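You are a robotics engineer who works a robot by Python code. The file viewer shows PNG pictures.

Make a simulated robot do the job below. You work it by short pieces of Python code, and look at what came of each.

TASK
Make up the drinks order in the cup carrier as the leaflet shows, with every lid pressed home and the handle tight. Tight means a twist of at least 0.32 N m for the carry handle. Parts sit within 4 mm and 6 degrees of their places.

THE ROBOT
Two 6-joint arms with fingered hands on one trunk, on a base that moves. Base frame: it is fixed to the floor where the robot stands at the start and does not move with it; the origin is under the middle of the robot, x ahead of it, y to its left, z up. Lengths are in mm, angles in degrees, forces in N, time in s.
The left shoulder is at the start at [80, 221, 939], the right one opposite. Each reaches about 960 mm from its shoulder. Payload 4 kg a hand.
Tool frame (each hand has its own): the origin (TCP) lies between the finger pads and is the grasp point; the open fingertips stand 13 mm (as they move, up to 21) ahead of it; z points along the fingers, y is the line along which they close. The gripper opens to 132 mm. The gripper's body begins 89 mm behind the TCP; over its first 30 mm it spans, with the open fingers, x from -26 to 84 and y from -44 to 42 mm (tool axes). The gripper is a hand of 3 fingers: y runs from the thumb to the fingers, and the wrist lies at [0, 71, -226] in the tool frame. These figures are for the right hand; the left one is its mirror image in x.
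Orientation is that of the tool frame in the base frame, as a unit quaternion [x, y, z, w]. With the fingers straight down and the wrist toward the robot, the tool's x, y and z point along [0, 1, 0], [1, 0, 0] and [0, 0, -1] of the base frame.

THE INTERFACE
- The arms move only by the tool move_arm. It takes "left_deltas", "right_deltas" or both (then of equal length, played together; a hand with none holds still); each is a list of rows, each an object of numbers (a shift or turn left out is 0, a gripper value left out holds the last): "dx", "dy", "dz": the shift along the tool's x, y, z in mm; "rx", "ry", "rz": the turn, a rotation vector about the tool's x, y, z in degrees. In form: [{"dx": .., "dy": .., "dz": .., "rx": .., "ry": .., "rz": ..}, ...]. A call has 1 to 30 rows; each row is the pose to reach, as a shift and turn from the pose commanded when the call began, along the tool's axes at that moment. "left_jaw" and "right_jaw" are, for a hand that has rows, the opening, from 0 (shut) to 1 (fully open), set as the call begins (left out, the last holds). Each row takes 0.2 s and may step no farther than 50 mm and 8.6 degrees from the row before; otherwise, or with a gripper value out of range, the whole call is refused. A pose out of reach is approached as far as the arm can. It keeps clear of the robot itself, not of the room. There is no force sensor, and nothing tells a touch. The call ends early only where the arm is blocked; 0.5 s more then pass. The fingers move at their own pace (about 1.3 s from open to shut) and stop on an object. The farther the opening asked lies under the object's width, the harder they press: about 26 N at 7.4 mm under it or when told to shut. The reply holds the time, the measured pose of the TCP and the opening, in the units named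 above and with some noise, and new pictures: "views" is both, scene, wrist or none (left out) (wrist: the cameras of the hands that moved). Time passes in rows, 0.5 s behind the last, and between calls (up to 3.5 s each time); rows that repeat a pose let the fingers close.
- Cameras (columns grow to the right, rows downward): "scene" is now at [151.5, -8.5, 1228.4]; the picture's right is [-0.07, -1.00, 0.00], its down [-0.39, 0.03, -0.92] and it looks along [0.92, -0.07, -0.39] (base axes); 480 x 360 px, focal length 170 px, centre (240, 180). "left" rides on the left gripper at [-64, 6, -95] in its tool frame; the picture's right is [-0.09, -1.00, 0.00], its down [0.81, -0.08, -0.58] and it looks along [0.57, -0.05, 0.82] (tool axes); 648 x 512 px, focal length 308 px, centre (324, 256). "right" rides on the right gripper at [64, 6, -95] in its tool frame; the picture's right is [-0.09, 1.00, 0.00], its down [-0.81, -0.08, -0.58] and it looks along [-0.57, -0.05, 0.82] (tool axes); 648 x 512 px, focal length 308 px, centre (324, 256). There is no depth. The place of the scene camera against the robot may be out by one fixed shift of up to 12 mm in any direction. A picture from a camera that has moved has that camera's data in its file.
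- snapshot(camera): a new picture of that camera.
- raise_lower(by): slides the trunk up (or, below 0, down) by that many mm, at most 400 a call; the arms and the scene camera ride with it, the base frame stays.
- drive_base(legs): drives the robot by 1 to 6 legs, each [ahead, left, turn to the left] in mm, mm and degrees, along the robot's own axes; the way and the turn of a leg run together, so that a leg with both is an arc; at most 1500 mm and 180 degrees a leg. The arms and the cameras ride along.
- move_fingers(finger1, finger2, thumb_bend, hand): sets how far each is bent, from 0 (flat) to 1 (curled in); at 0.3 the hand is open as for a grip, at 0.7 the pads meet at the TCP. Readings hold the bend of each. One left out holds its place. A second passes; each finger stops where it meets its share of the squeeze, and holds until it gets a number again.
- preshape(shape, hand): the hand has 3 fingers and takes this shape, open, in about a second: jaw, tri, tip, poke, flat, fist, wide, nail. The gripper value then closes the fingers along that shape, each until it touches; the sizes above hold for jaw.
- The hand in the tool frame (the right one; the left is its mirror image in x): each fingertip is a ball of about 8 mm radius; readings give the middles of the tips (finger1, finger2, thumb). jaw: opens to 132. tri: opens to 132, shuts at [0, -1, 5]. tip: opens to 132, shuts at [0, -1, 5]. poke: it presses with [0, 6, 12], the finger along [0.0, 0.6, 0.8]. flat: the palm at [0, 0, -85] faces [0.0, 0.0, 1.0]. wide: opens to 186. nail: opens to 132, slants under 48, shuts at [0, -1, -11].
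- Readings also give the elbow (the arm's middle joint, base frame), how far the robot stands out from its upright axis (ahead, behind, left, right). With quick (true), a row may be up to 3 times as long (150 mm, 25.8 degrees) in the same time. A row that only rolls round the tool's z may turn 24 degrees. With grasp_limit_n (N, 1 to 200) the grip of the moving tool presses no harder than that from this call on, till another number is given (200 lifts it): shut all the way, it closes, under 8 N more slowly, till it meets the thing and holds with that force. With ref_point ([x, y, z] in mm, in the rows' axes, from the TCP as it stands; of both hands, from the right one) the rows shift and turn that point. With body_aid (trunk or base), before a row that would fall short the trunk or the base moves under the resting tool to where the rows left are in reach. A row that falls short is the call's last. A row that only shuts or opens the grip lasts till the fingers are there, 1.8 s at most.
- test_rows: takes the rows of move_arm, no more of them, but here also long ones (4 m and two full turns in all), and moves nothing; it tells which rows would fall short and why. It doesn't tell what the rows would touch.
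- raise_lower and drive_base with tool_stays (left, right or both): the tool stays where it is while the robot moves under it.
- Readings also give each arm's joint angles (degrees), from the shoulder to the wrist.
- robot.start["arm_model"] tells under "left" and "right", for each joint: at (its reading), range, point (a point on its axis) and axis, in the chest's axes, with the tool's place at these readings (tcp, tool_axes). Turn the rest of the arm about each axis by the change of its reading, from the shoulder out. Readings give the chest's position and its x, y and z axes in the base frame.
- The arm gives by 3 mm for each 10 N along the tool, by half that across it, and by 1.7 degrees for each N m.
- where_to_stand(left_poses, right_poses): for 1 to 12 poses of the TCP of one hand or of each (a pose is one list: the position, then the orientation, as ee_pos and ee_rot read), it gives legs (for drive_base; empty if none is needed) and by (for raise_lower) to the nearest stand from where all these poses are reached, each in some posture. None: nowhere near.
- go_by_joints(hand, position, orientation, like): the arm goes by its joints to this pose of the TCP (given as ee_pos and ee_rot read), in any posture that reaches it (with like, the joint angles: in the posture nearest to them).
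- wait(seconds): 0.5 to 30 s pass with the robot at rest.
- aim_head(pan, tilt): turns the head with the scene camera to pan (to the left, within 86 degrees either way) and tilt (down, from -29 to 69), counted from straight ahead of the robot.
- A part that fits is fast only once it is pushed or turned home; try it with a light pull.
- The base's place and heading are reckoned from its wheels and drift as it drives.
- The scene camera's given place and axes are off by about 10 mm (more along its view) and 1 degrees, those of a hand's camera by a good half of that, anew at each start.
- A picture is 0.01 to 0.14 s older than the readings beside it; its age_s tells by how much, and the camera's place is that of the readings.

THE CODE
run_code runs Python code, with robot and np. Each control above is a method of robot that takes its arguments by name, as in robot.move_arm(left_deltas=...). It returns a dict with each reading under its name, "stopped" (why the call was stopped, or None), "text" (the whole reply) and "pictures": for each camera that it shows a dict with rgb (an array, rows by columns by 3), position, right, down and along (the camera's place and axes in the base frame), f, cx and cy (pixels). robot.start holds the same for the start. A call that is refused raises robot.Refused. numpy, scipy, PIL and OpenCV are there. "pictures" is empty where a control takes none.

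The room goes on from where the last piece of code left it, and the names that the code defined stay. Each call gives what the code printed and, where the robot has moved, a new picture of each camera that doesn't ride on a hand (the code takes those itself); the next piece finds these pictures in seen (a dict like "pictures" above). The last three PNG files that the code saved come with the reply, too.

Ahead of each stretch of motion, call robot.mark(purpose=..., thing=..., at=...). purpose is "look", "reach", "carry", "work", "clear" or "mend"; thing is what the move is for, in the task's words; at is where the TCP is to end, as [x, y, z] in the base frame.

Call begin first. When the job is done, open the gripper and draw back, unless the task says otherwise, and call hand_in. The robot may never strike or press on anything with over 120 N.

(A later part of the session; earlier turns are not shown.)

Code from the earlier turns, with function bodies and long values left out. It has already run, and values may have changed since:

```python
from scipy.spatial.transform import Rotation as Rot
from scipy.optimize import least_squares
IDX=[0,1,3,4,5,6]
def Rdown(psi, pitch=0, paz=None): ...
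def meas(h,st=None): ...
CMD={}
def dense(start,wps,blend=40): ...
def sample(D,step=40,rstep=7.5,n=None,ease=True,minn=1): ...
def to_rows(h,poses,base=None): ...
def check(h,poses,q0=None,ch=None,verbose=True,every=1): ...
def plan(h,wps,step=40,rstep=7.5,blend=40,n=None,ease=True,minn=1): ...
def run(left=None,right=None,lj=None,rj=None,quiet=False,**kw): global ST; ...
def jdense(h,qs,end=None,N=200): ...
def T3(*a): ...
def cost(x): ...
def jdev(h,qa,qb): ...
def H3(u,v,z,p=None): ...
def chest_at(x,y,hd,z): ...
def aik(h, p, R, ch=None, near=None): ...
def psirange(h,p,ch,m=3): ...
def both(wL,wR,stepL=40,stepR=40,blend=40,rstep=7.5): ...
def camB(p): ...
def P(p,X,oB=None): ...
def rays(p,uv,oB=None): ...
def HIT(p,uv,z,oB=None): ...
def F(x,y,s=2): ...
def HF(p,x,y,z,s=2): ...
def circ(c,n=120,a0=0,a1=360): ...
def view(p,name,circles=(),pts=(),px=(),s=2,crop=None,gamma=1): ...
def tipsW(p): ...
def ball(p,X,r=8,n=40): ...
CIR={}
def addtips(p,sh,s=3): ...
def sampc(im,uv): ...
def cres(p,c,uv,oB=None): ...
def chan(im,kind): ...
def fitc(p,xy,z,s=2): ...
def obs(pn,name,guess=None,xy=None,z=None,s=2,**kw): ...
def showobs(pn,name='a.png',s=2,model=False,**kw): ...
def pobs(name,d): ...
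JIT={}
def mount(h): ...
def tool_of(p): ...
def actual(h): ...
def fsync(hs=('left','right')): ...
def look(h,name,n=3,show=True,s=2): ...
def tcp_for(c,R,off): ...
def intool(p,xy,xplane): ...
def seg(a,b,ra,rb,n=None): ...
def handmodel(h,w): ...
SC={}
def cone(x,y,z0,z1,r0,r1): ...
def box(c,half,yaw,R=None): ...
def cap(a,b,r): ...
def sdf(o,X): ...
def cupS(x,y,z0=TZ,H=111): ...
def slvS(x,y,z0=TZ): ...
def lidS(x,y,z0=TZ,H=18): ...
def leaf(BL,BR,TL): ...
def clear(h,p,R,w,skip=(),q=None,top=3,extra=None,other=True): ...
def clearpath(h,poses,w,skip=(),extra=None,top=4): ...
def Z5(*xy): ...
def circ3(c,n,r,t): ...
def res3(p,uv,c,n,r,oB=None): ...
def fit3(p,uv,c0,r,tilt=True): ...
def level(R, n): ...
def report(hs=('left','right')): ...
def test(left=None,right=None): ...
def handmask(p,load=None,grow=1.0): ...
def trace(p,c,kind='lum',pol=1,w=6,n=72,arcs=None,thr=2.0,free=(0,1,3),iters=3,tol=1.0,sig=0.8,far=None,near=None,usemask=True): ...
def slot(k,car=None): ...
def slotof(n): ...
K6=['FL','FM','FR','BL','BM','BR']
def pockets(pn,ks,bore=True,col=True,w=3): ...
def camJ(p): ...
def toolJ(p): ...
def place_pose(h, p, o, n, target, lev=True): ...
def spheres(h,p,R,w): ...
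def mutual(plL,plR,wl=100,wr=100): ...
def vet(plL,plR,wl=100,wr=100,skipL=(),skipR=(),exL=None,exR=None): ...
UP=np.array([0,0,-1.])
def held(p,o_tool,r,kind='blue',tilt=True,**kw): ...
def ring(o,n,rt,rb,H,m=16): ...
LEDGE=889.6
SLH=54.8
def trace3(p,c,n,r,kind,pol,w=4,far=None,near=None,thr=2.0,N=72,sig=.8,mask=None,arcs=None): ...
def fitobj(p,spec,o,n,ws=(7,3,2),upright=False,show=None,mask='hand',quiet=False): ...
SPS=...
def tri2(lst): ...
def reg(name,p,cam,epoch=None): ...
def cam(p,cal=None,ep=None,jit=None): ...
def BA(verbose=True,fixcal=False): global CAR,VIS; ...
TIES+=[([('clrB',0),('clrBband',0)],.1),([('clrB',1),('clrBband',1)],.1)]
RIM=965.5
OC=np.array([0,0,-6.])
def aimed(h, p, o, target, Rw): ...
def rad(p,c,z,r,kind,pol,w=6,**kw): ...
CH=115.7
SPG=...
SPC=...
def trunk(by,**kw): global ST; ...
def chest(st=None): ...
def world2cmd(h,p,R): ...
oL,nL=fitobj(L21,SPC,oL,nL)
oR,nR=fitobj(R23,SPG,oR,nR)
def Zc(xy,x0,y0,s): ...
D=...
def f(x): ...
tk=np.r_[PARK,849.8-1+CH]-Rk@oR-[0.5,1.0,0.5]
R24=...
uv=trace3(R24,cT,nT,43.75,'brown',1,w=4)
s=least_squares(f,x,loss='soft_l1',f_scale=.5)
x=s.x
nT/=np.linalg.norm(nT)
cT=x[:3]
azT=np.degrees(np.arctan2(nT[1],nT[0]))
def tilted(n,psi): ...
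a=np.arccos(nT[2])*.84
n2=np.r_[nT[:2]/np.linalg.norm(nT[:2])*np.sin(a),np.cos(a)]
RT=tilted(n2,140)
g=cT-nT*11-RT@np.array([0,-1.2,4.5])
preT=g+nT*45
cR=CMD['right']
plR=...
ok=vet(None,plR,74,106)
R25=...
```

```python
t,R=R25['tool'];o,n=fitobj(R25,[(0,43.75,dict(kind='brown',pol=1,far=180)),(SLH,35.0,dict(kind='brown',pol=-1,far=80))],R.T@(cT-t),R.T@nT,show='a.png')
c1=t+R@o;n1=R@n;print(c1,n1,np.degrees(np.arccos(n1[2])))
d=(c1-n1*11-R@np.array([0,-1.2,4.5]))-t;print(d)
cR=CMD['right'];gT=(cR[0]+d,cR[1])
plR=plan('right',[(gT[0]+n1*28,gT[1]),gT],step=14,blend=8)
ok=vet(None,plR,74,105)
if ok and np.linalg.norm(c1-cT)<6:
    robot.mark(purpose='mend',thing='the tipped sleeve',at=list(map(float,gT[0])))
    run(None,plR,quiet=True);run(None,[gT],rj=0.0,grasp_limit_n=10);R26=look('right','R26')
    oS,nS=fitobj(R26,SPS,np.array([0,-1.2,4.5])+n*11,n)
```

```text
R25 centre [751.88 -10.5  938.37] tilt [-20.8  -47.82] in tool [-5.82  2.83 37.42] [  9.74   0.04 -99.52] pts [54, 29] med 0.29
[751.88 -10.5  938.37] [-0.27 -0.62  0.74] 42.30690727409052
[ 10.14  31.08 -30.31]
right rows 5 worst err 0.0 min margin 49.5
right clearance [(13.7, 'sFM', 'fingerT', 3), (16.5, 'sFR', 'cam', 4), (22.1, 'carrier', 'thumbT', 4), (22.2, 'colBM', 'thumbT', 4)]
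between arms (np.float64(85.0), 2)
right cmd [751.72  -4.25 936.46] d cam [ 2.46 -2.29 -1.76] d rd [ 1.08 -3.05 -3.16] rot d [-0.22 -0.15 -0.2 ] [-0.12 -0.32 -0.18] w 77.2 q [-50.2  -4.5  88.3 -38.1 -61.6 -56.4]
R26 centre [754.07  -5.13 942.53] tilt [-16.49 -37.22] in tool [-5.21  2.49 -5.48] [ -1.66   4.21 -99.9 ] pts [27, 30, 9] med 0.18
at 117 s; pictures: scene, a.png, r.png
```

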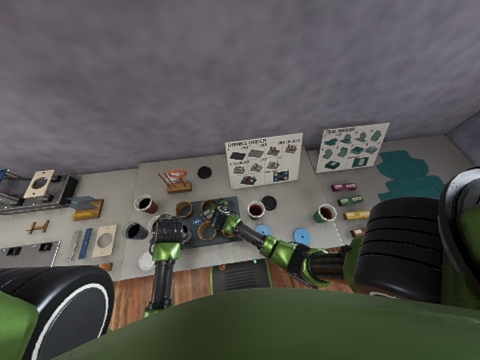

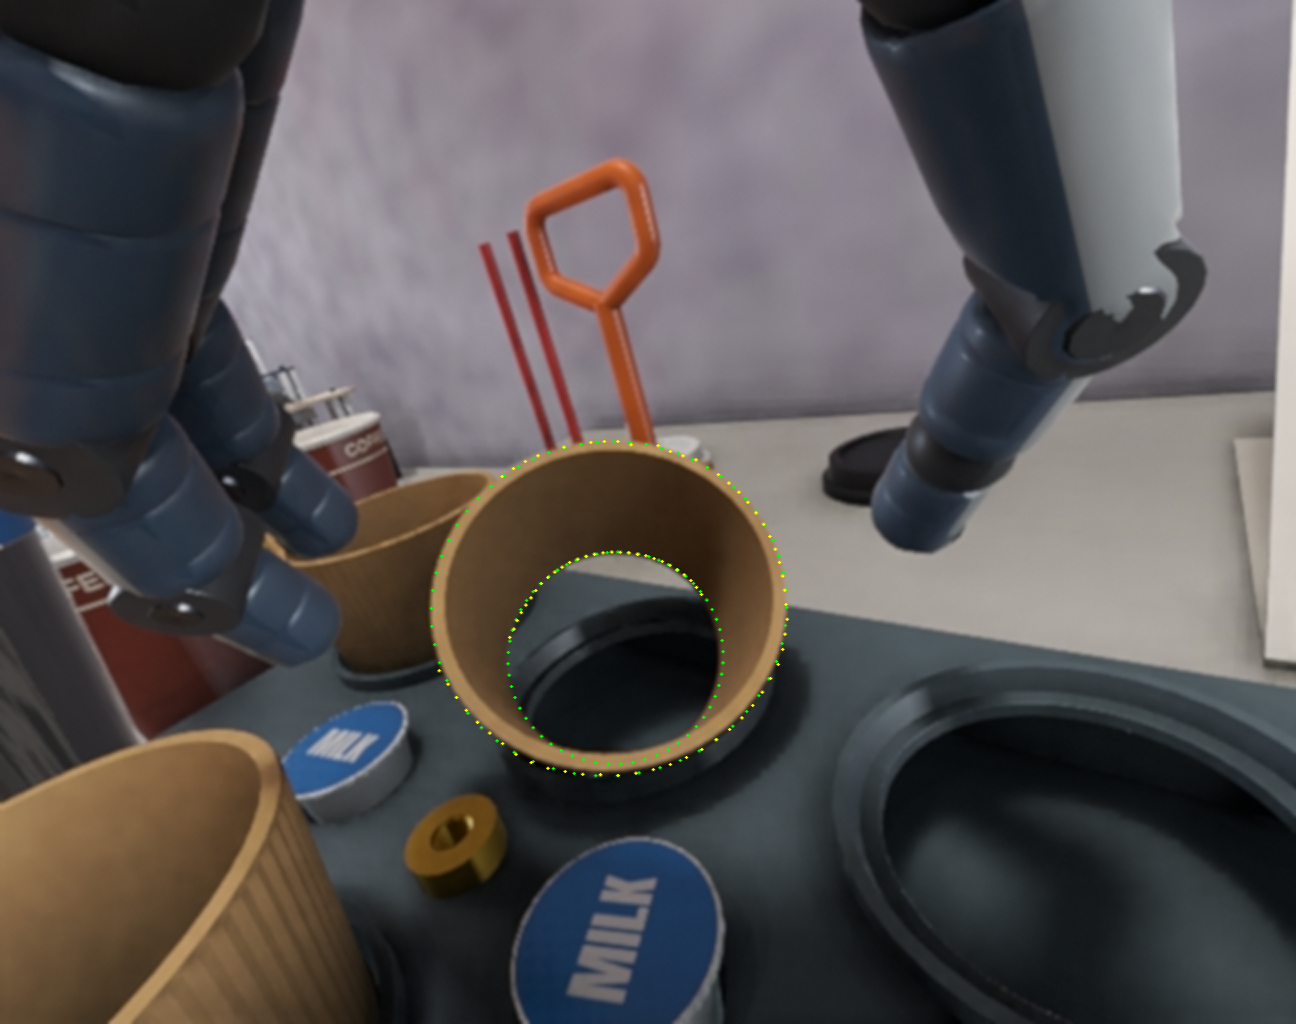

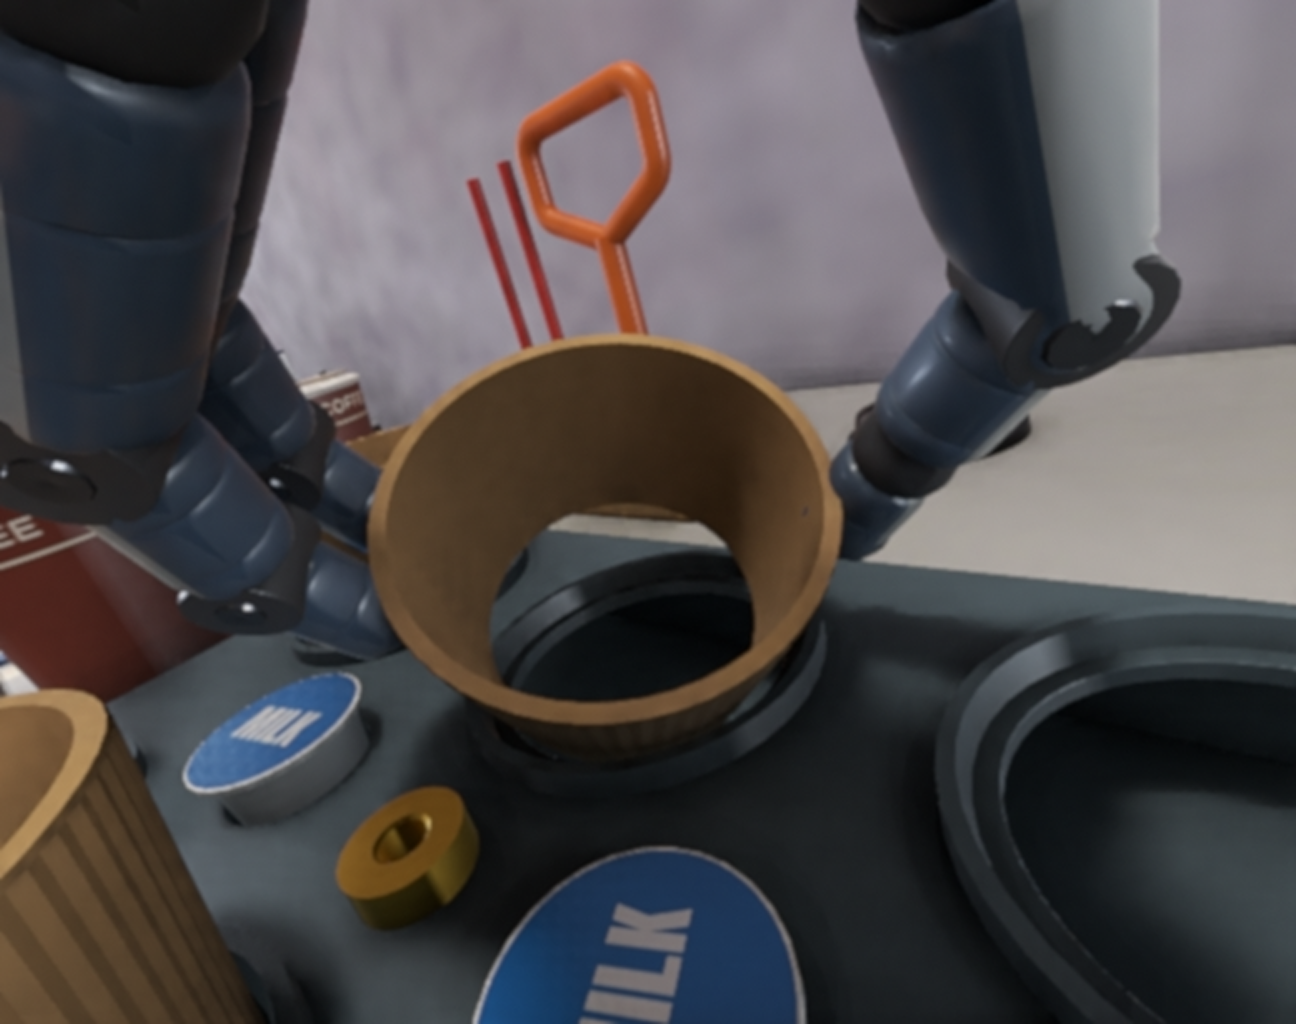

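```python
cR=CMD['right'];RpR=level(Rdown(134),nS);hovS=np.r_[slot('BM'),LEDGE+SLH+22]-RpR@oS-[1.5,-1,-1.5]
plR=plan('right',[(cR[0]+[-1,-3,34],cR[1]),(hovS+[0,0,10],RpR),(hovS,RpR)],step=16,blend=12)
ok=vet(None,plR,74,78,exR=ring(oS,nS,44,38,55))
for p,R in plR: print((p+R@(ring(oS,nS,44,38,55)[:,:3]).T.T.T.T.T if False else (p+ring(oS,nS,44,38,55)[:,:3]@R.T)[:,2].min()-3).round(),end=' ')
robot.mark(purpose='mend',thing='the sleeve, upright over the back middle pocket',at=list(map(float,hovS)))
if ok:
    run(None,plR);R27=look('right','R27');oS,nS=fitobj(R27,SPS,oS,nS)
```

```text
right rows 9 worst err 0.0 min margin 16.3
right clearance [(-11.0, 'colBM', 'load', 0), (-4.5, 'carrier', 'load', 0), (20.0, 'sFM', 'fingerM', 0), (23.2, 'sFR', 'cam', 0)]
between arms (np.float64(16.2), 8)
885.0 898.0 913.0 913.0 915.0 917.0 920.0 920.0 913.0 right cmd [758.64   8.49 962.24] d cam [ 1.74 -1.19 -2.05] d rd [ 1.06 -2.69 -3.04] rot d [-0.47 -0.05  0.1 ] [-0.46  0.04  0.05] w 76.6 q [-52.3  19.2  68.8 -36.6 -98.  -74.8]
R27 centre [760.81  11.57 966.28] tilt [-1.21  0.35] in tool [-3.36  2.98 -5.96] [ -0.05   5.46 -99.85] pts [27, 31, 12] med 0.12
at 120 s; pictures: scene, r.png
```

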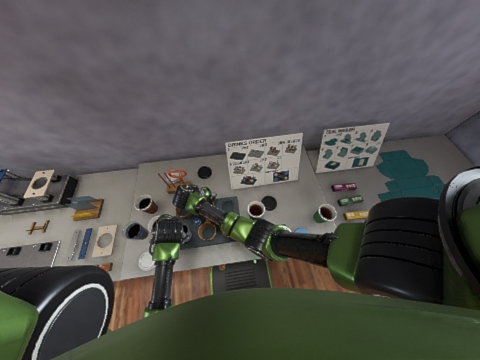

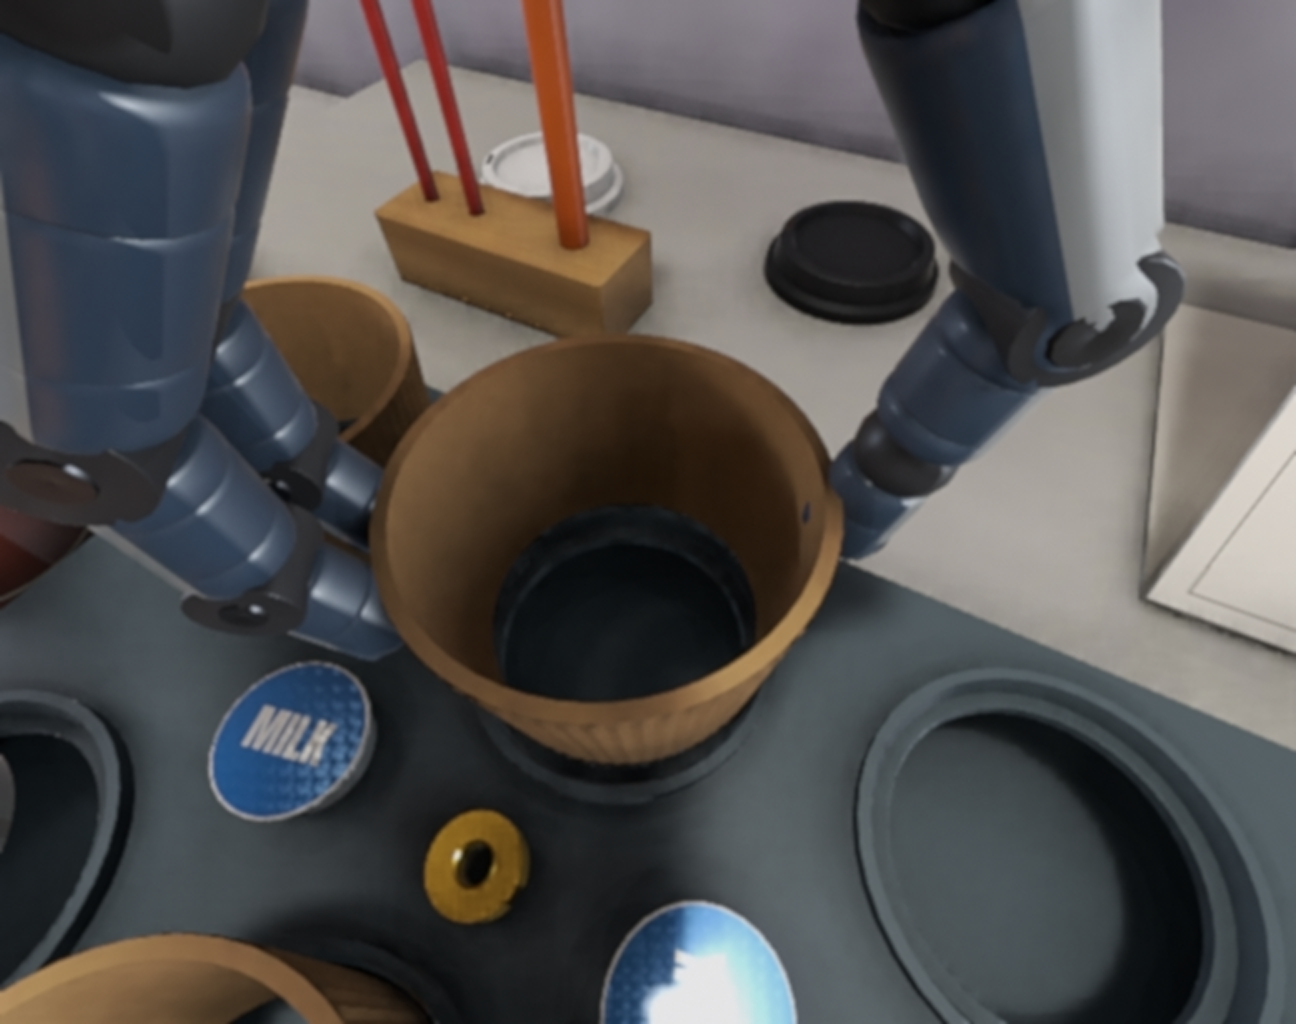

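```python
handmask(R27,ring(oS,nS,44,37,55,40)*[1,1,1,1.5])
obs('R27','blA',kind='lin',pol=-1,w=4,near=70);obs('R27','creamLw',kind='blue',w=4);obs('R27','nut',kind='brown',w=4,far=90);pockets('R27',['BR'])
pobs('hdb',dict(R27=(574,240)));pobs('st1b',dict(R27=(431,196)));pobs('st2b',dict(R27=(475,210)))
BA(verbose=['nut']);print(JIT['R27'])
oS,nS=fitobj(R27,SPS,oS,nS)
tpR,tRR=place_pose('right',R27,oS-nS*SLH,nS,np.r_[slot('BM'),LEDGE-1.5]);print(tpR-CMD['right'][0])
plR=plan('right',[(tpR+[0,0,13],tRR),(tpR,tRR)],step=7,blend=5)
robot.mark(purpose='mend',thing='the sleeve into the back middle pocket',at=list(map(float,tpR)))
if np.abs(tpR-CMD['right'][0])[:2].max()<5 and mutual(None,plR,74,106)>8:
    run(None,plR);R28=look('right','R28',show=False);fitobj(R28,SPS,oS,nS);print(slot('BM'),LEDGE+SLH)
    robot.mark(purpose='clear',thing='the sleeve',at=list(map(float,tpR+[0,0,45])))
    run(None,[(tpR,tRR)]*3+plan('right',[(tpR+[0,0,45],tRR)],step=20),rj=0.84);R29=look('right','R29');fitobj(R29,SPS,oS+[0,0,45],nS)
```

```text
R27 blA [1019.99   63.82  851.2    46.87] 24
R27 creamLw [688.63  59.12 903.98  17.86] 72
R27 nut [697.     4.19 898.5   11.61] 36
R27 boreBR [ 779.78 -100.22  886.63   35.47] 21
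R27 colBR [ 779.59 -100.18  896.47   43.87] 20
L [ 0.49 -5.14 -1.06 -0.42  0.85  0.7 ] R [-3.63  0.97 -4.64  0.61 -0.99  0.48] ep1 [-0.17  1.04  0.06] car [697.27   3.16   8.73 131.82 114.95] [0.5  0.48 0.07]
nut [697.27   3.2  898.5   11.78] [0.51 0.48 1.09 0.12]
worst px [(('L2', 'slvM'), 1.42), (('L1', 'hdb'), 1.39), (('L19', 'bBLb'), 1.37), (('L18', 'hdb'), 1.16), (('R7', 'bFLt'), 1.09)]
[-0.41 -0.34  0.01  0.    0.04 -0.04]
R27 centre [760.97  11.49 966.26] tilt [-1.21  0.32] in tool [-3.41  2.81 -5.93] [ -0.02   5.42 -99.85] pts [27, 31, 12] med 0.12
[  1.34   2.12 -23.14]
between arms (np.float64(15.0), 4)
right cmd [759.97  10.61 939.09] d cam [2.   0.1  0.05] d rd [ 1.23 -0.01 -0.59] rot d [-0.2  -0.3   0.16] [-0.13 -0.29  0.11] w 76.1 q [-51.7  20.6  63.1 -35.3 -94.4 -73. ]
R28 centre [763.34  16.38 946.11] tilt [0.96 1.81] in tool [-4.98  3.49 -6.75] [ -4.08   6.52 -99.7 ] pts [34, 31, 12] med 0.19
[762.42  13.16] 944.4
right cmd [759.97  10.61 984.09] d cam [ 2.47 -0.77 -1.3 ] d rd [ 1.13 -0.41 -2.79] rot d [-0.09 -0.14  0.11] [-0.22 -0.07  0.12] w 109.5 q [ -51.7   19.3   72.3  -35.8 -100.7  -77.6]
R29 centre [763.96  15.67 947.34] tilt [0.77 1.97] in tool [-4.92  1.09 35.61] [ -3.95   7.28 -99.66] pts [45, 30, 12] med 0.28
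at 124 s; pictures: scene, r.png
```

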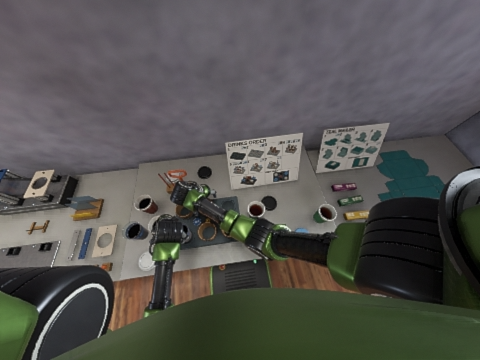

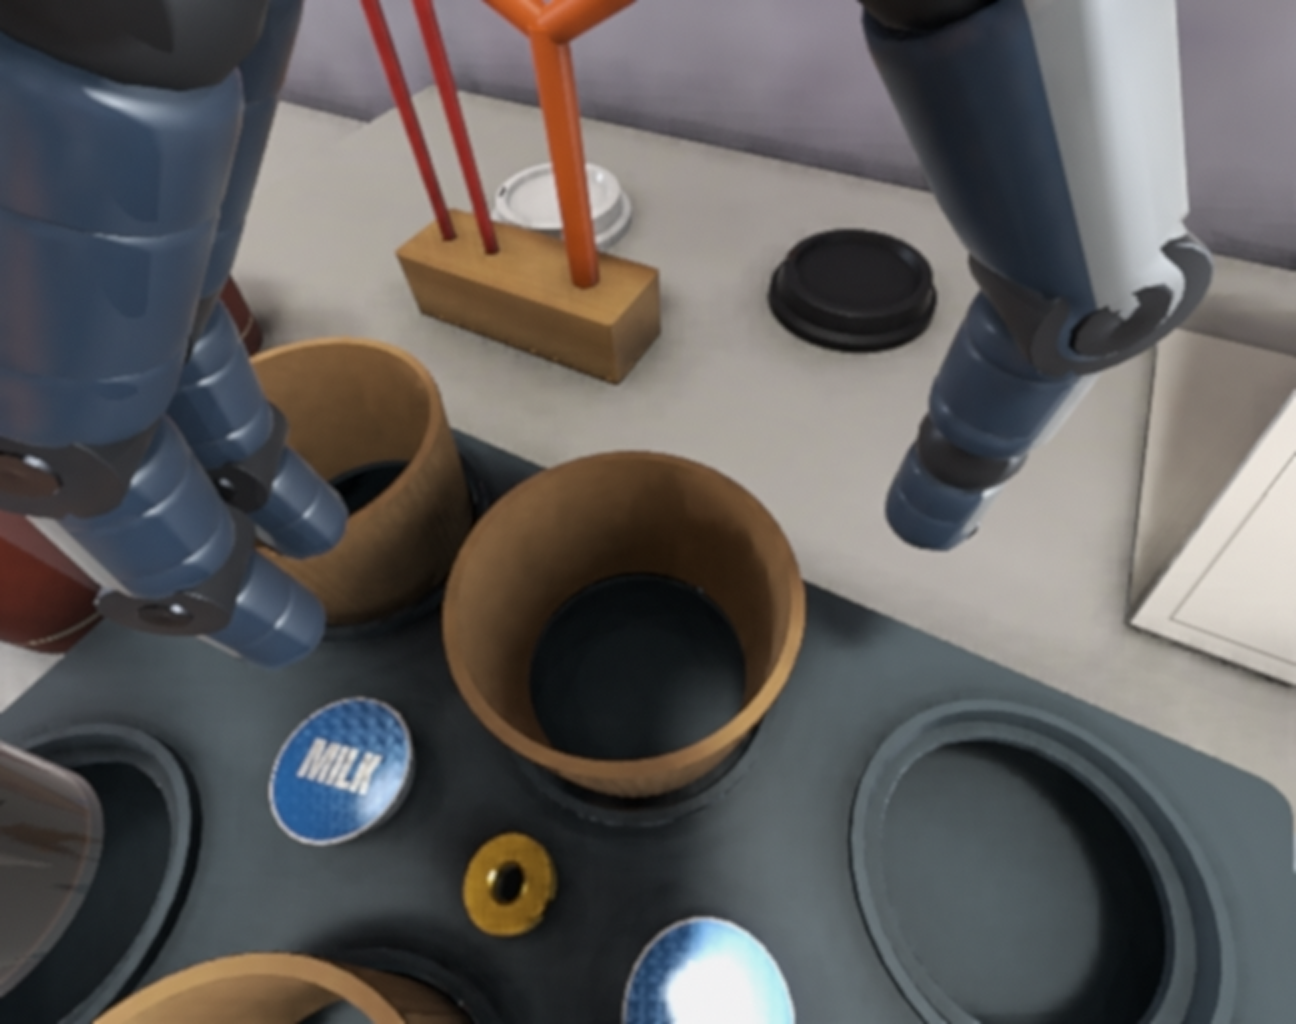

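```python
L23=look('left','L23',show=False);JIT['L23']=JIT['L21']
handmask(R29);L23['mask']=handmask(L23)
obs('R29','blA',kind='lin',pol=-1,w=4,near=70);obs('R29','creamLw',kind='blue',w=4);obs('R29','nut',kind='brown',w=4,far=90);pockets('R29',['BR'])
obs('L23','blA',kind='lin',pol=-1,w=4,near=70);pobs('st1b',dict(L23=(84,438)));pobs('bFLb',dict(L23=(119,532)))
for k,pns in dict(BM=['R29','L23'],BL=['L23','R23','R17','R29'],FM=['L23','R17','R18']).items():
    for pn in pns: obs(pn,'s'+k,guess=np.r_[slot(k),945.5,43.8],kind='brown',pol=1,w=4,far=100,free=(0,1))
TIES.append(([(k,3) for k in ['sBM','sBL','sFM','slvR1']],.1))
BA(verbose=['sBM','sBL','sFM']);print([slot(k) for k in ['BM','BL','FM']])
view(L23,'a.png',s=4,crop=(120,100,540,320),circles=[CIR[k] for k in ['sBM','sBL','sFM']])
```

```text
R29 blA [1023.2    64.26  851.17   47.09] 28
R29 creamLw [689.31  59.58 903.68  18.08] 72
R29 nut [697.78   3.94 898.5   11.87] 36
R29 boreBR [ 781.05 -100.96  886.59   35.47] 23
R29 colBR [ 780.68 -100.72  896.38   43.86] 20
L23 blA [1020.79   62.24  851.17   47.09] 18
R29 sBM [764.8  14.6 945.5  43.8] 29
L23 sBM [763.69  12.65 945.5   43.8 ] 18
L23 sBL [745.6  126.44 945.5   43.8 ] 22
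R23 sBL [744.68 121.76 945.5   43.8 ] 40
R17 sBL [744.74 125.69 945.5   43.8 ] 28
R29 sBL [746.54 129.5  945.5   43.8 ] 13
L23 sFM [633.66  -9.19 945.5   43.8 ] 15
R17 sFM [631.98  -4.86 945.5   43.8 ] 33
R18 sFM [633.    -7.45 945.5   43.8 ] 37
L [ 0.5  -5.22 -1.1  -0.44  0.87  0.69] R [-3.67  0.9  -4.64  0.6  -0.97  0.48] ep1 [-0.02  1.02  0.05] car [697.43   3.17   8.72 131.84 114.99] [0.46 0.43 0.06]
sBL [745.91 127.32 944.29  43.9 ] [0.58 0.57 1.12 0.16]
sBM [763.81  13.99 944.69  43.86] [0.59 0.49 1.19 0.17]
sFM [632.75  -7.5  945.77  43.9 ] [0.52 0.74 1.12 0.17]
worst px [(('L2', 'slvM'), 1.44), (('L19', 'bBLb'), 1.4), (('L1', 'hdb'), 1.38), (('L18', 'hdb'), 1.13), (('R7', 'bFLt'), 1.09)]
[array([762.58,  13.16]), array([745.15, 126.82]), array([632.27,  -6.83])]
at 124 s; pictures: a.png
```

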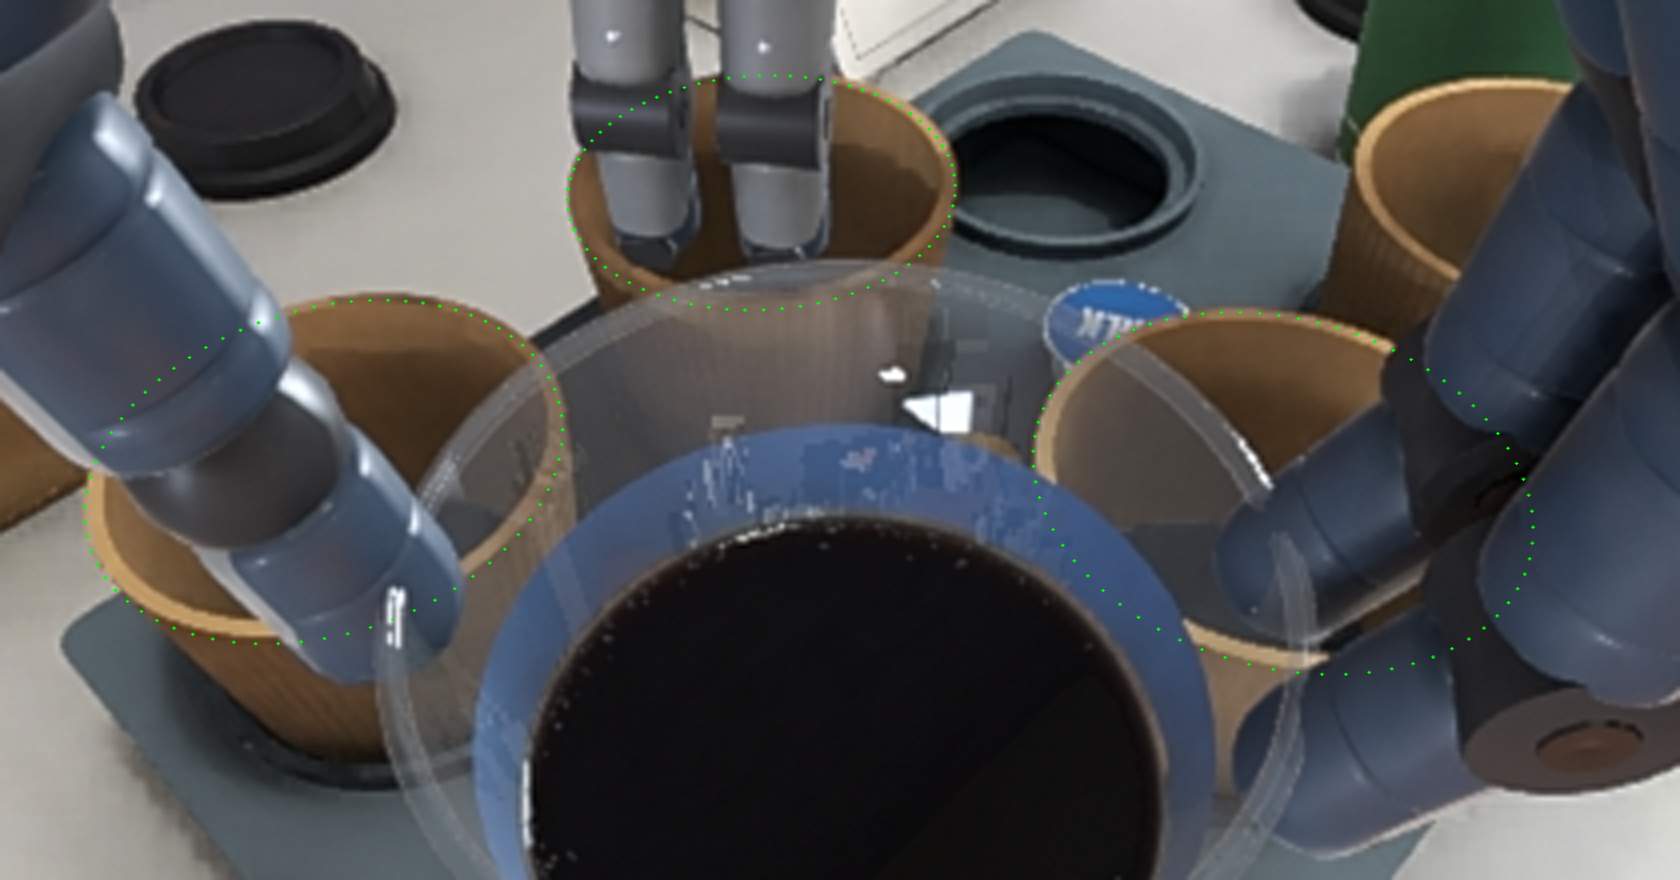

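```python
SC['sBM']=slvS(*slot('BM'),LEDGE)
L23['tool']=tool_of(L23);oL,nL=fitobj(L23,SPC,oL,nL)
tpL,tRL=place_pose('left',L23,oL-nL*CH,nL,np.r_[slot('FL'),852]);print(tpL-CMD['left'][0])
Rk=Rdown(160);gR=(np.r_[742.2,-248.8,RIM]-Rk@OC-np.array([1.0,-0.5,0.5]),Rk)
cR=CMD['right']
plR=plan('right',[(cR[0]+[0,-30,25],Rdown(137)),(gR[0]+[0,8,52],Rk),(gR[0]+[0,0,25],Rk),gR],step=32,blend=15)
n=len(plR);plL=[CMD['left']]*(n-8)+plan('left',[(tpL+[0,0,46],tRL),(tpL,tRL)],blend=5,n=8)
ok=vet(plL,plR,74,110)
robot.mark(purpose='carry',thing='a cold cup into the front left pocket (right hand returns to the tea cup)',at=list(map(float,tpL)))
if ok:
    run(plL,plR);L24=look('left','L24');R30=look('right','R30');fitobj(L24,SPC,oL,nL);print(slot('FL'));fitobj(R30,SPG,OC,UP)
```

```text
L23 centre [ 614.78  107.26 1025.98] tilt [ 0.88 -0.3 ] in tool [ 0.02 -0.37 -5.86] [  1.86  -0.36 -99.98] pts [24, 15, 14] med 0.20
[  0.21  -1.11 -57.53]
left rows 12 worst err 0.0 min margin 17.6
left clearance [(30.5, 'sFM', 'fingerT', 11), (36.9, 'redA', 'thumbM', 11), (46.6, 'sBL', 'thumbT', 11), (51.0, 'colFL', 'fingerT', 11)]
right rows 12 worst err 0.0 min margin 11.5
right clearance [(9.0, 'grnB', 'thumbT', 11), (39.1, 'sBM', 'fingerT', 0), (47.3, 'sBL', 'fingerT', 0), (50.0, 'sFR', 'fingerT', 11)]
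between arms (np.float64(26.3), 1)
left cmd [617.23 106.78 960.65] d cam [-4.54 -2.42  3.51] d rd [-2.83 -1.38  4.15] rot d [-0.03 -0.22 -0.29] [-0.01 -0.33 -0.2 ] w 72.2 q [  -6.3  -34.6  120.9  -31.8  -59.1 -124.3]
right cmd [ 741.2 -248.3  959. ] d cam [ 0.19 -1.1  -0.46] d rd [-1.  -2.4 -2.3] rot d [-0.15  0.01 -0.08] [-0.32  0.06 -0.04] w 109.5 q [ -30.   -18.3  109.7  -35.5  -71.8 -115.9]
L24 centre [612.18 103.58 969.72] tilt [-0.48 -1.01] in tool [ 0.25  0.88 -5.56] [  2.42   1.06 -99.97] pts [27, 16, 13] med 0.40
[614.83 106.83]
R30 centre [ 741.37 -251.36  966.37] tilt [ 0.1 -0. ] in tool [ 1.87 -0.66 -7.82] [   0.2    -0.24 -100.  ] pts [20, 20, 13] med 0.22
at 128 s; pictures: scene, l.png, r.png
```

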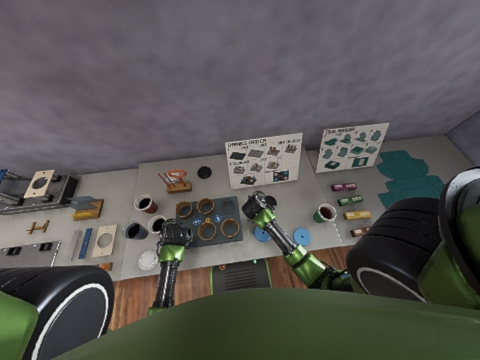

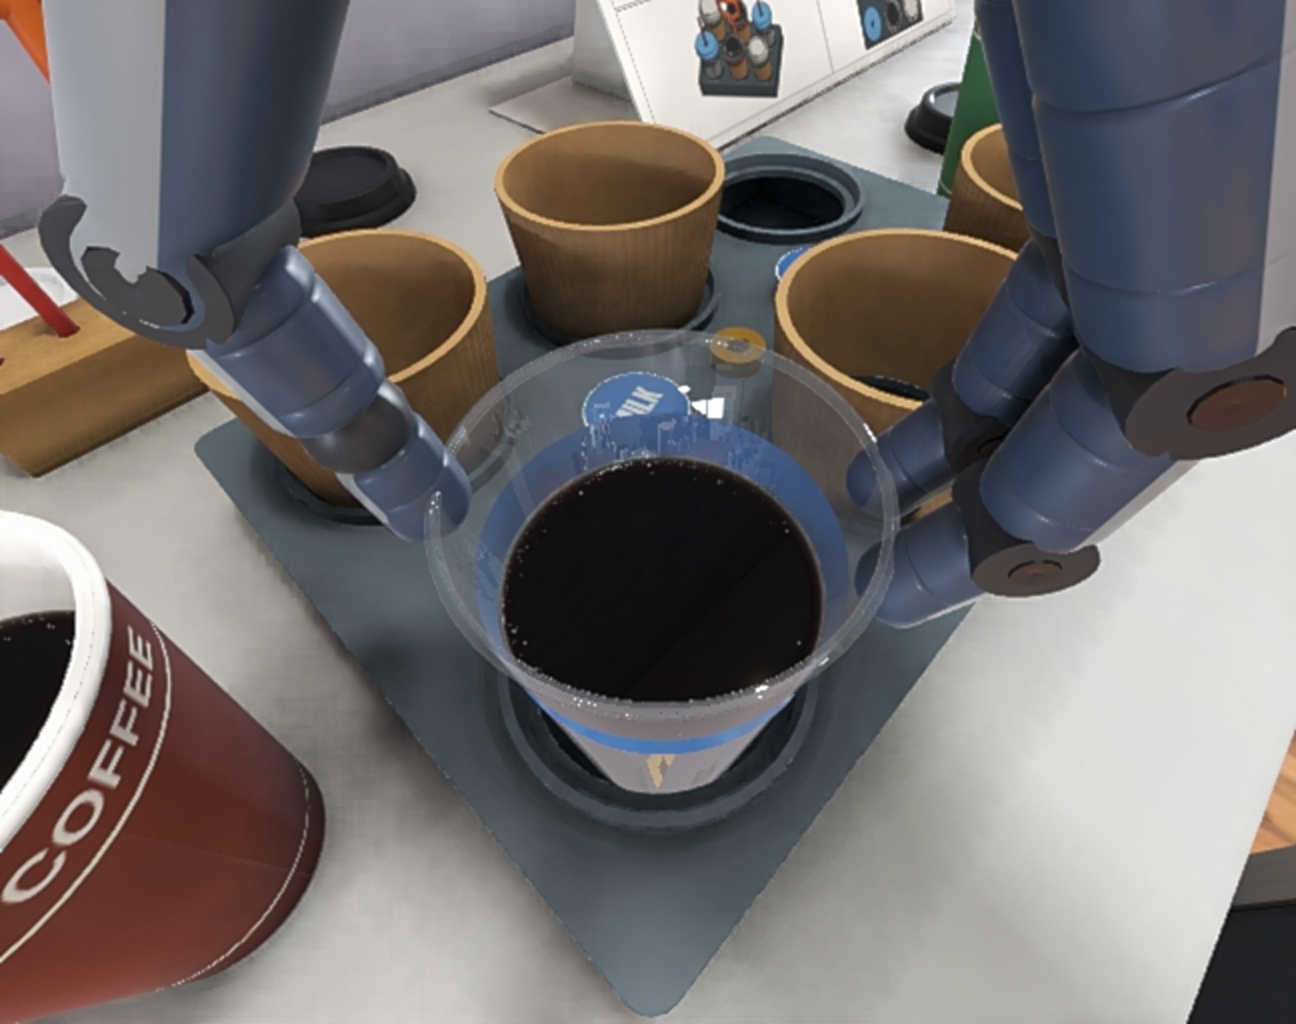

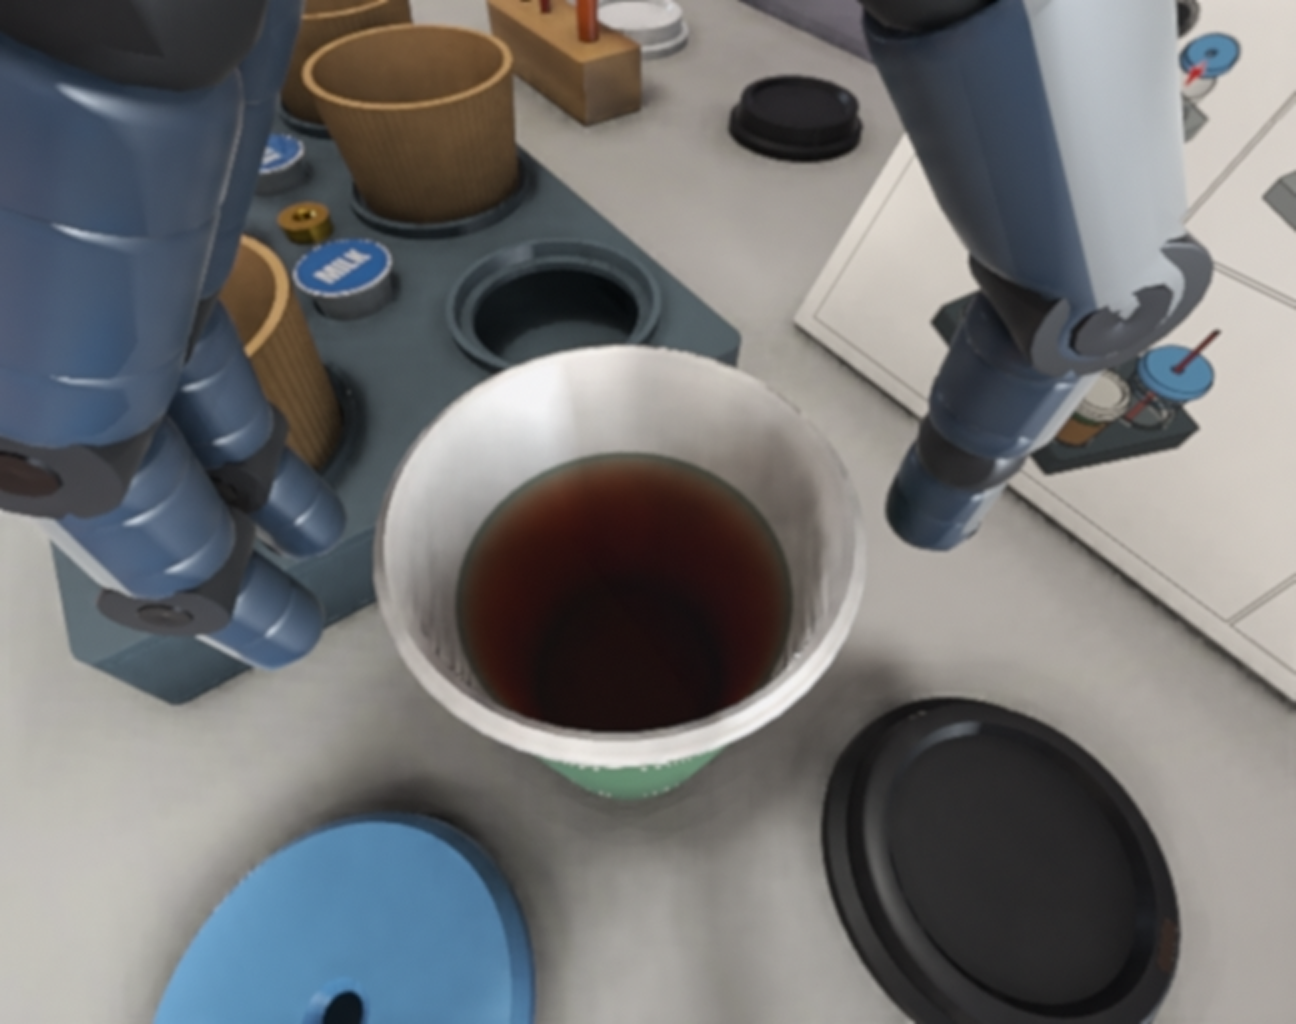

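```python
def register(pn,items,verbose=False):
    # items: names of known circles, traced with default settings
    for k in items:
        if k[0]=='s' and k[1:] in K6: obs(pn,k,guess=CIR.get(k,np.r_[slot(k[1:]),945,43.9]),kind='brown',pol=1,w=4,far=100,free=(0,1))
        elif k in('blA','blB'): obs(pn,k,kind='lin',pol=-1,w=4,near=70,free=(0,1))
        elif k[:5]=='cream': obs(pn,k,kind='blue',w=4,free=(0,1))
        elif k=='nut': obs(pn,k,kind='brown',w=3,far=90,free=(0,1))
        elif k[:3]=='col': pockets(pn,[k[3:]],bore=False)
        elif k[:4]=='bore': pockets(pn,[k[4:]],col=False)
    BA(verbose=verbose);print(pn,'jit',JIT[pn])
def world(p,o,n=None):
    t,R=toolJ(p);return (t+R@o) if n is None else (t+R@o,R@n)
oL,nL=fitobj(L24,SPC,oL,nL)
handmask(L24,ring(oL,nL,44,29,CH,40)*[1,1,1,2])
obs('L24','colFL',kind='lin',pol=1,w=3,near=50,free=(0,1),usemask=False,thr=1)
register('L24',['sBM','sBL','sFM','blA','colBR'])
c,n=world(L24,oL,nL);print(c,'bottom',c-n*CH,'slot',slot('FL'))
showobs('L24','a.png',model=True,gamma=.7)
```

```text
L24 centre [612.18 103.58 969.72] tilt [-0.48 -1.01] in tool [ 0.25  0.88 -5.56] [  2.42   1.06 -99.97] pts [27, 16, 13] med 0.40
L24 colFL [613.19 106.09 896.4   43.85] 19
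L24 sBM [761.96  13.26 944.69  43.86] 40
L24 sBL [745.2  125.85 944.29  43.9 ] 14
L24 sFM [631.62  -8.97 945.77  43.9 ] 16
L24 blA [1017.72   62.42  851.28   47.12] 13
L24 colBR [ 778.27 -100.95  896.4    43.85] 25
L [ 0.57 -5.28 -1.04 -0.45  0.88  0.69] R [-3.66  0.8  -4.69  0.59 -0.96  0.48] ep1 [-0.24  0.92  0.06] car [697.19   3.09   8.73 131.93 115.05] [0.45 0.39 0.06]
worst px [(('L2', 'slvM'), 1.44), (('L19', 'bBLb'), 1.41), (('L1', 'hdb'), 1.38), (('L18', 'hdb'), 1.17), (('L2', 'st1b'), 1.12)]
L24 jit [ 0.97  0.2   0.38 -0.06  0.07 -0.02]
[613.22 104.17 969.61] bottom [614.35 106.21 853.93] slot [614.52 106.79]
at 128 s; pictures: a.png
```

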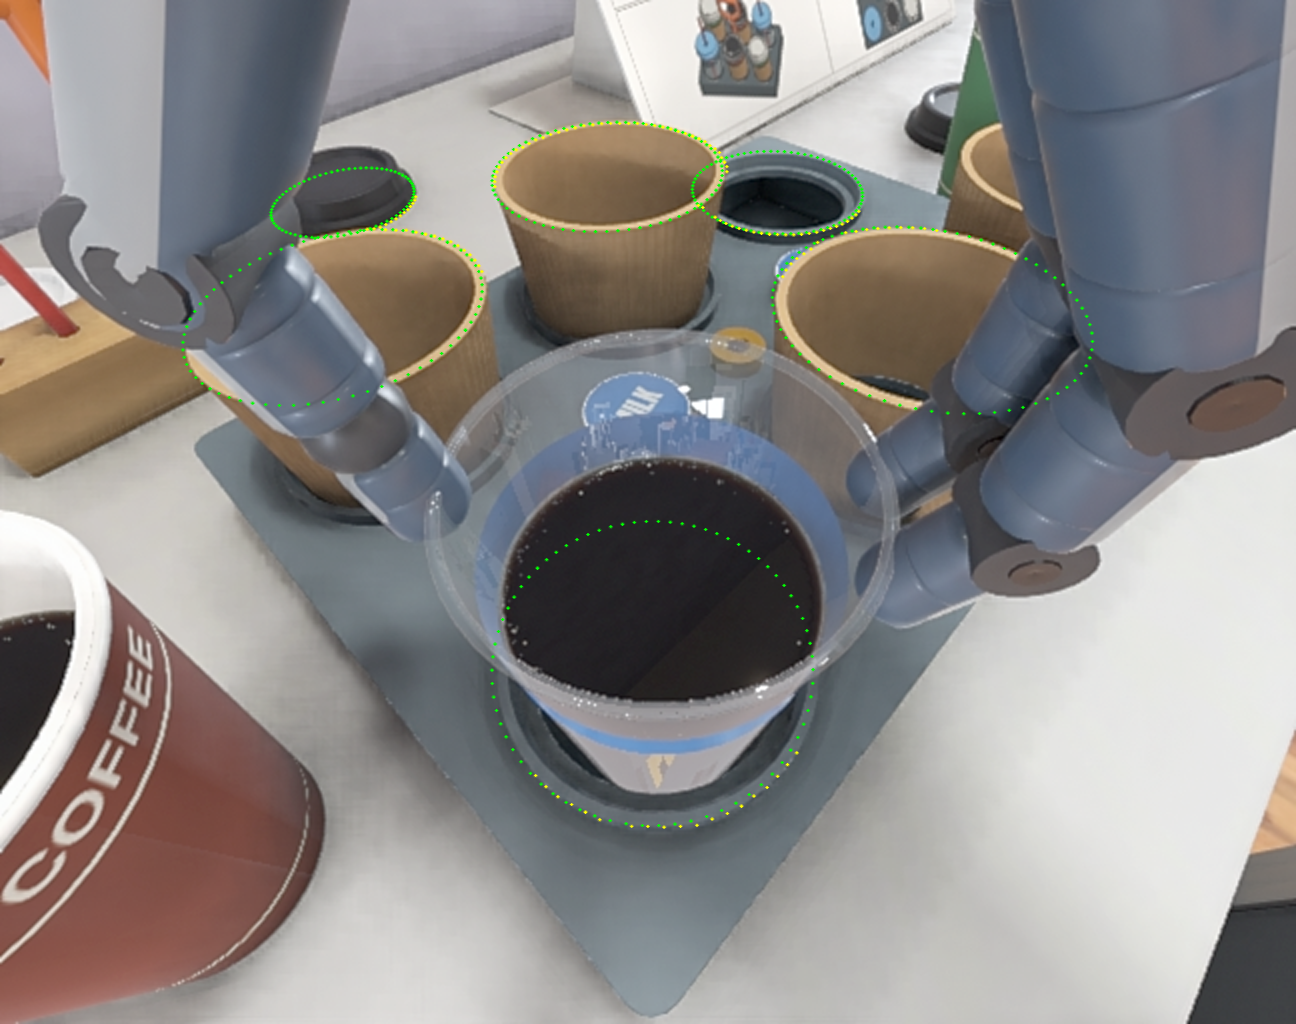

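```python
SC['cFL']=cone(*slot('FL'),853,969,28,43.5);SC.pop('grnB')
oR,nR=np.array([1.5,-0.3,-7.8]),UP
RpR=Rdown(178);hovR=np.r_[slot('FR'),925+CH]-RpR@oR-np.array([1.0,0.5,-1.5])
cL,cR=CMD['left'],CMD['right']
RsL=Rdown(-115);preL=np.r_[CIR['redA'][:2]+[3,1.5],1003]
low=(cL[0]+[0,0,-1.5],cL[1])
plL=[low]*4+sample(dense(low,[(cL[0]+[0,0,62],cL[1]),(preL+[0,0,17],RsL),(preL,RsL)],18),step=26)
plR=[cR]*4+plan('right',[(cR[0]+[0,0,140],cR[1]),(np.r_[hovR[:2],1105],RpR),(hovR+[0,0,30],RpR),(hovR,RpR)],step=32,blend=32)
ok=vet(plL,plR,108,74,skipR=['sFR'],exR=ring(oR,nR,45,30,CH));clearpath('right',plR[:-3],74,('table',),ring(oR,nR,45,30,CH))
robot.mark(purpose='carry',thing='a tea cup to the front right sleeve (left hand reaches for a coffee cup)',at=list(map(float,hovR)))
if ok:
    run(plL,plR,lj=0.83,rj=0.0,grasp_limit_n=10);L25=look('left','L25');R31=look('right','R31')
```

```text
left rows 14 worst err 0.0 min margin 17.7
left clearance [(7.5, 'cFL', 'fingerT', 0), (25.4, 'sFM', 'fingerT', 0), (27.1, 'redA', 'fingerT', 13), (38.3, 'sBL', 'thumbT', 0)]
right rows 17 worst err 0.0 min margin 15.7
right clearance [(30.0, 'colFR', 'load', 16), (32.5, 'buA', 'load', 0), (36.5, 'carrier', 'load', 16), (39.1, 'sFM', 'load', 16)]
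between arms (np.float64(136.3), 16)
right clearance [(32.5, 'buA', 'load', 0), (39.9, 'blB', 'load', 0), (45.3, 'carrier', 'load', 0), (46.7, 'sFR', 'load', 13)]
left cmd [ 661.11  238.84 1003.  ] d cam [-3.63 -1.36  0.86] d rd [-4.01  0.06  2.  ] rot d [ 0.09  0.1  -0.24] [ 0.14  0.09 -0.18] w 107.9 q [  20.6  -19.3  118.5  -24.1  -66.8 -141.3]
right cmd [ 648.21 -119.64 1034.4 ] d cam [ 2.8   1.08 -3.86] d rd [ 1.19 -1.16 -3.3 ] rot d [-0.05  0.02 -0.11] [ 0.    0.   -0.11] w 0.0 q [ -59.5  -13.3  118.1  -37.3  -89.3 -114.5]
at 132 s; pictures: scene, l.png, r.png
```

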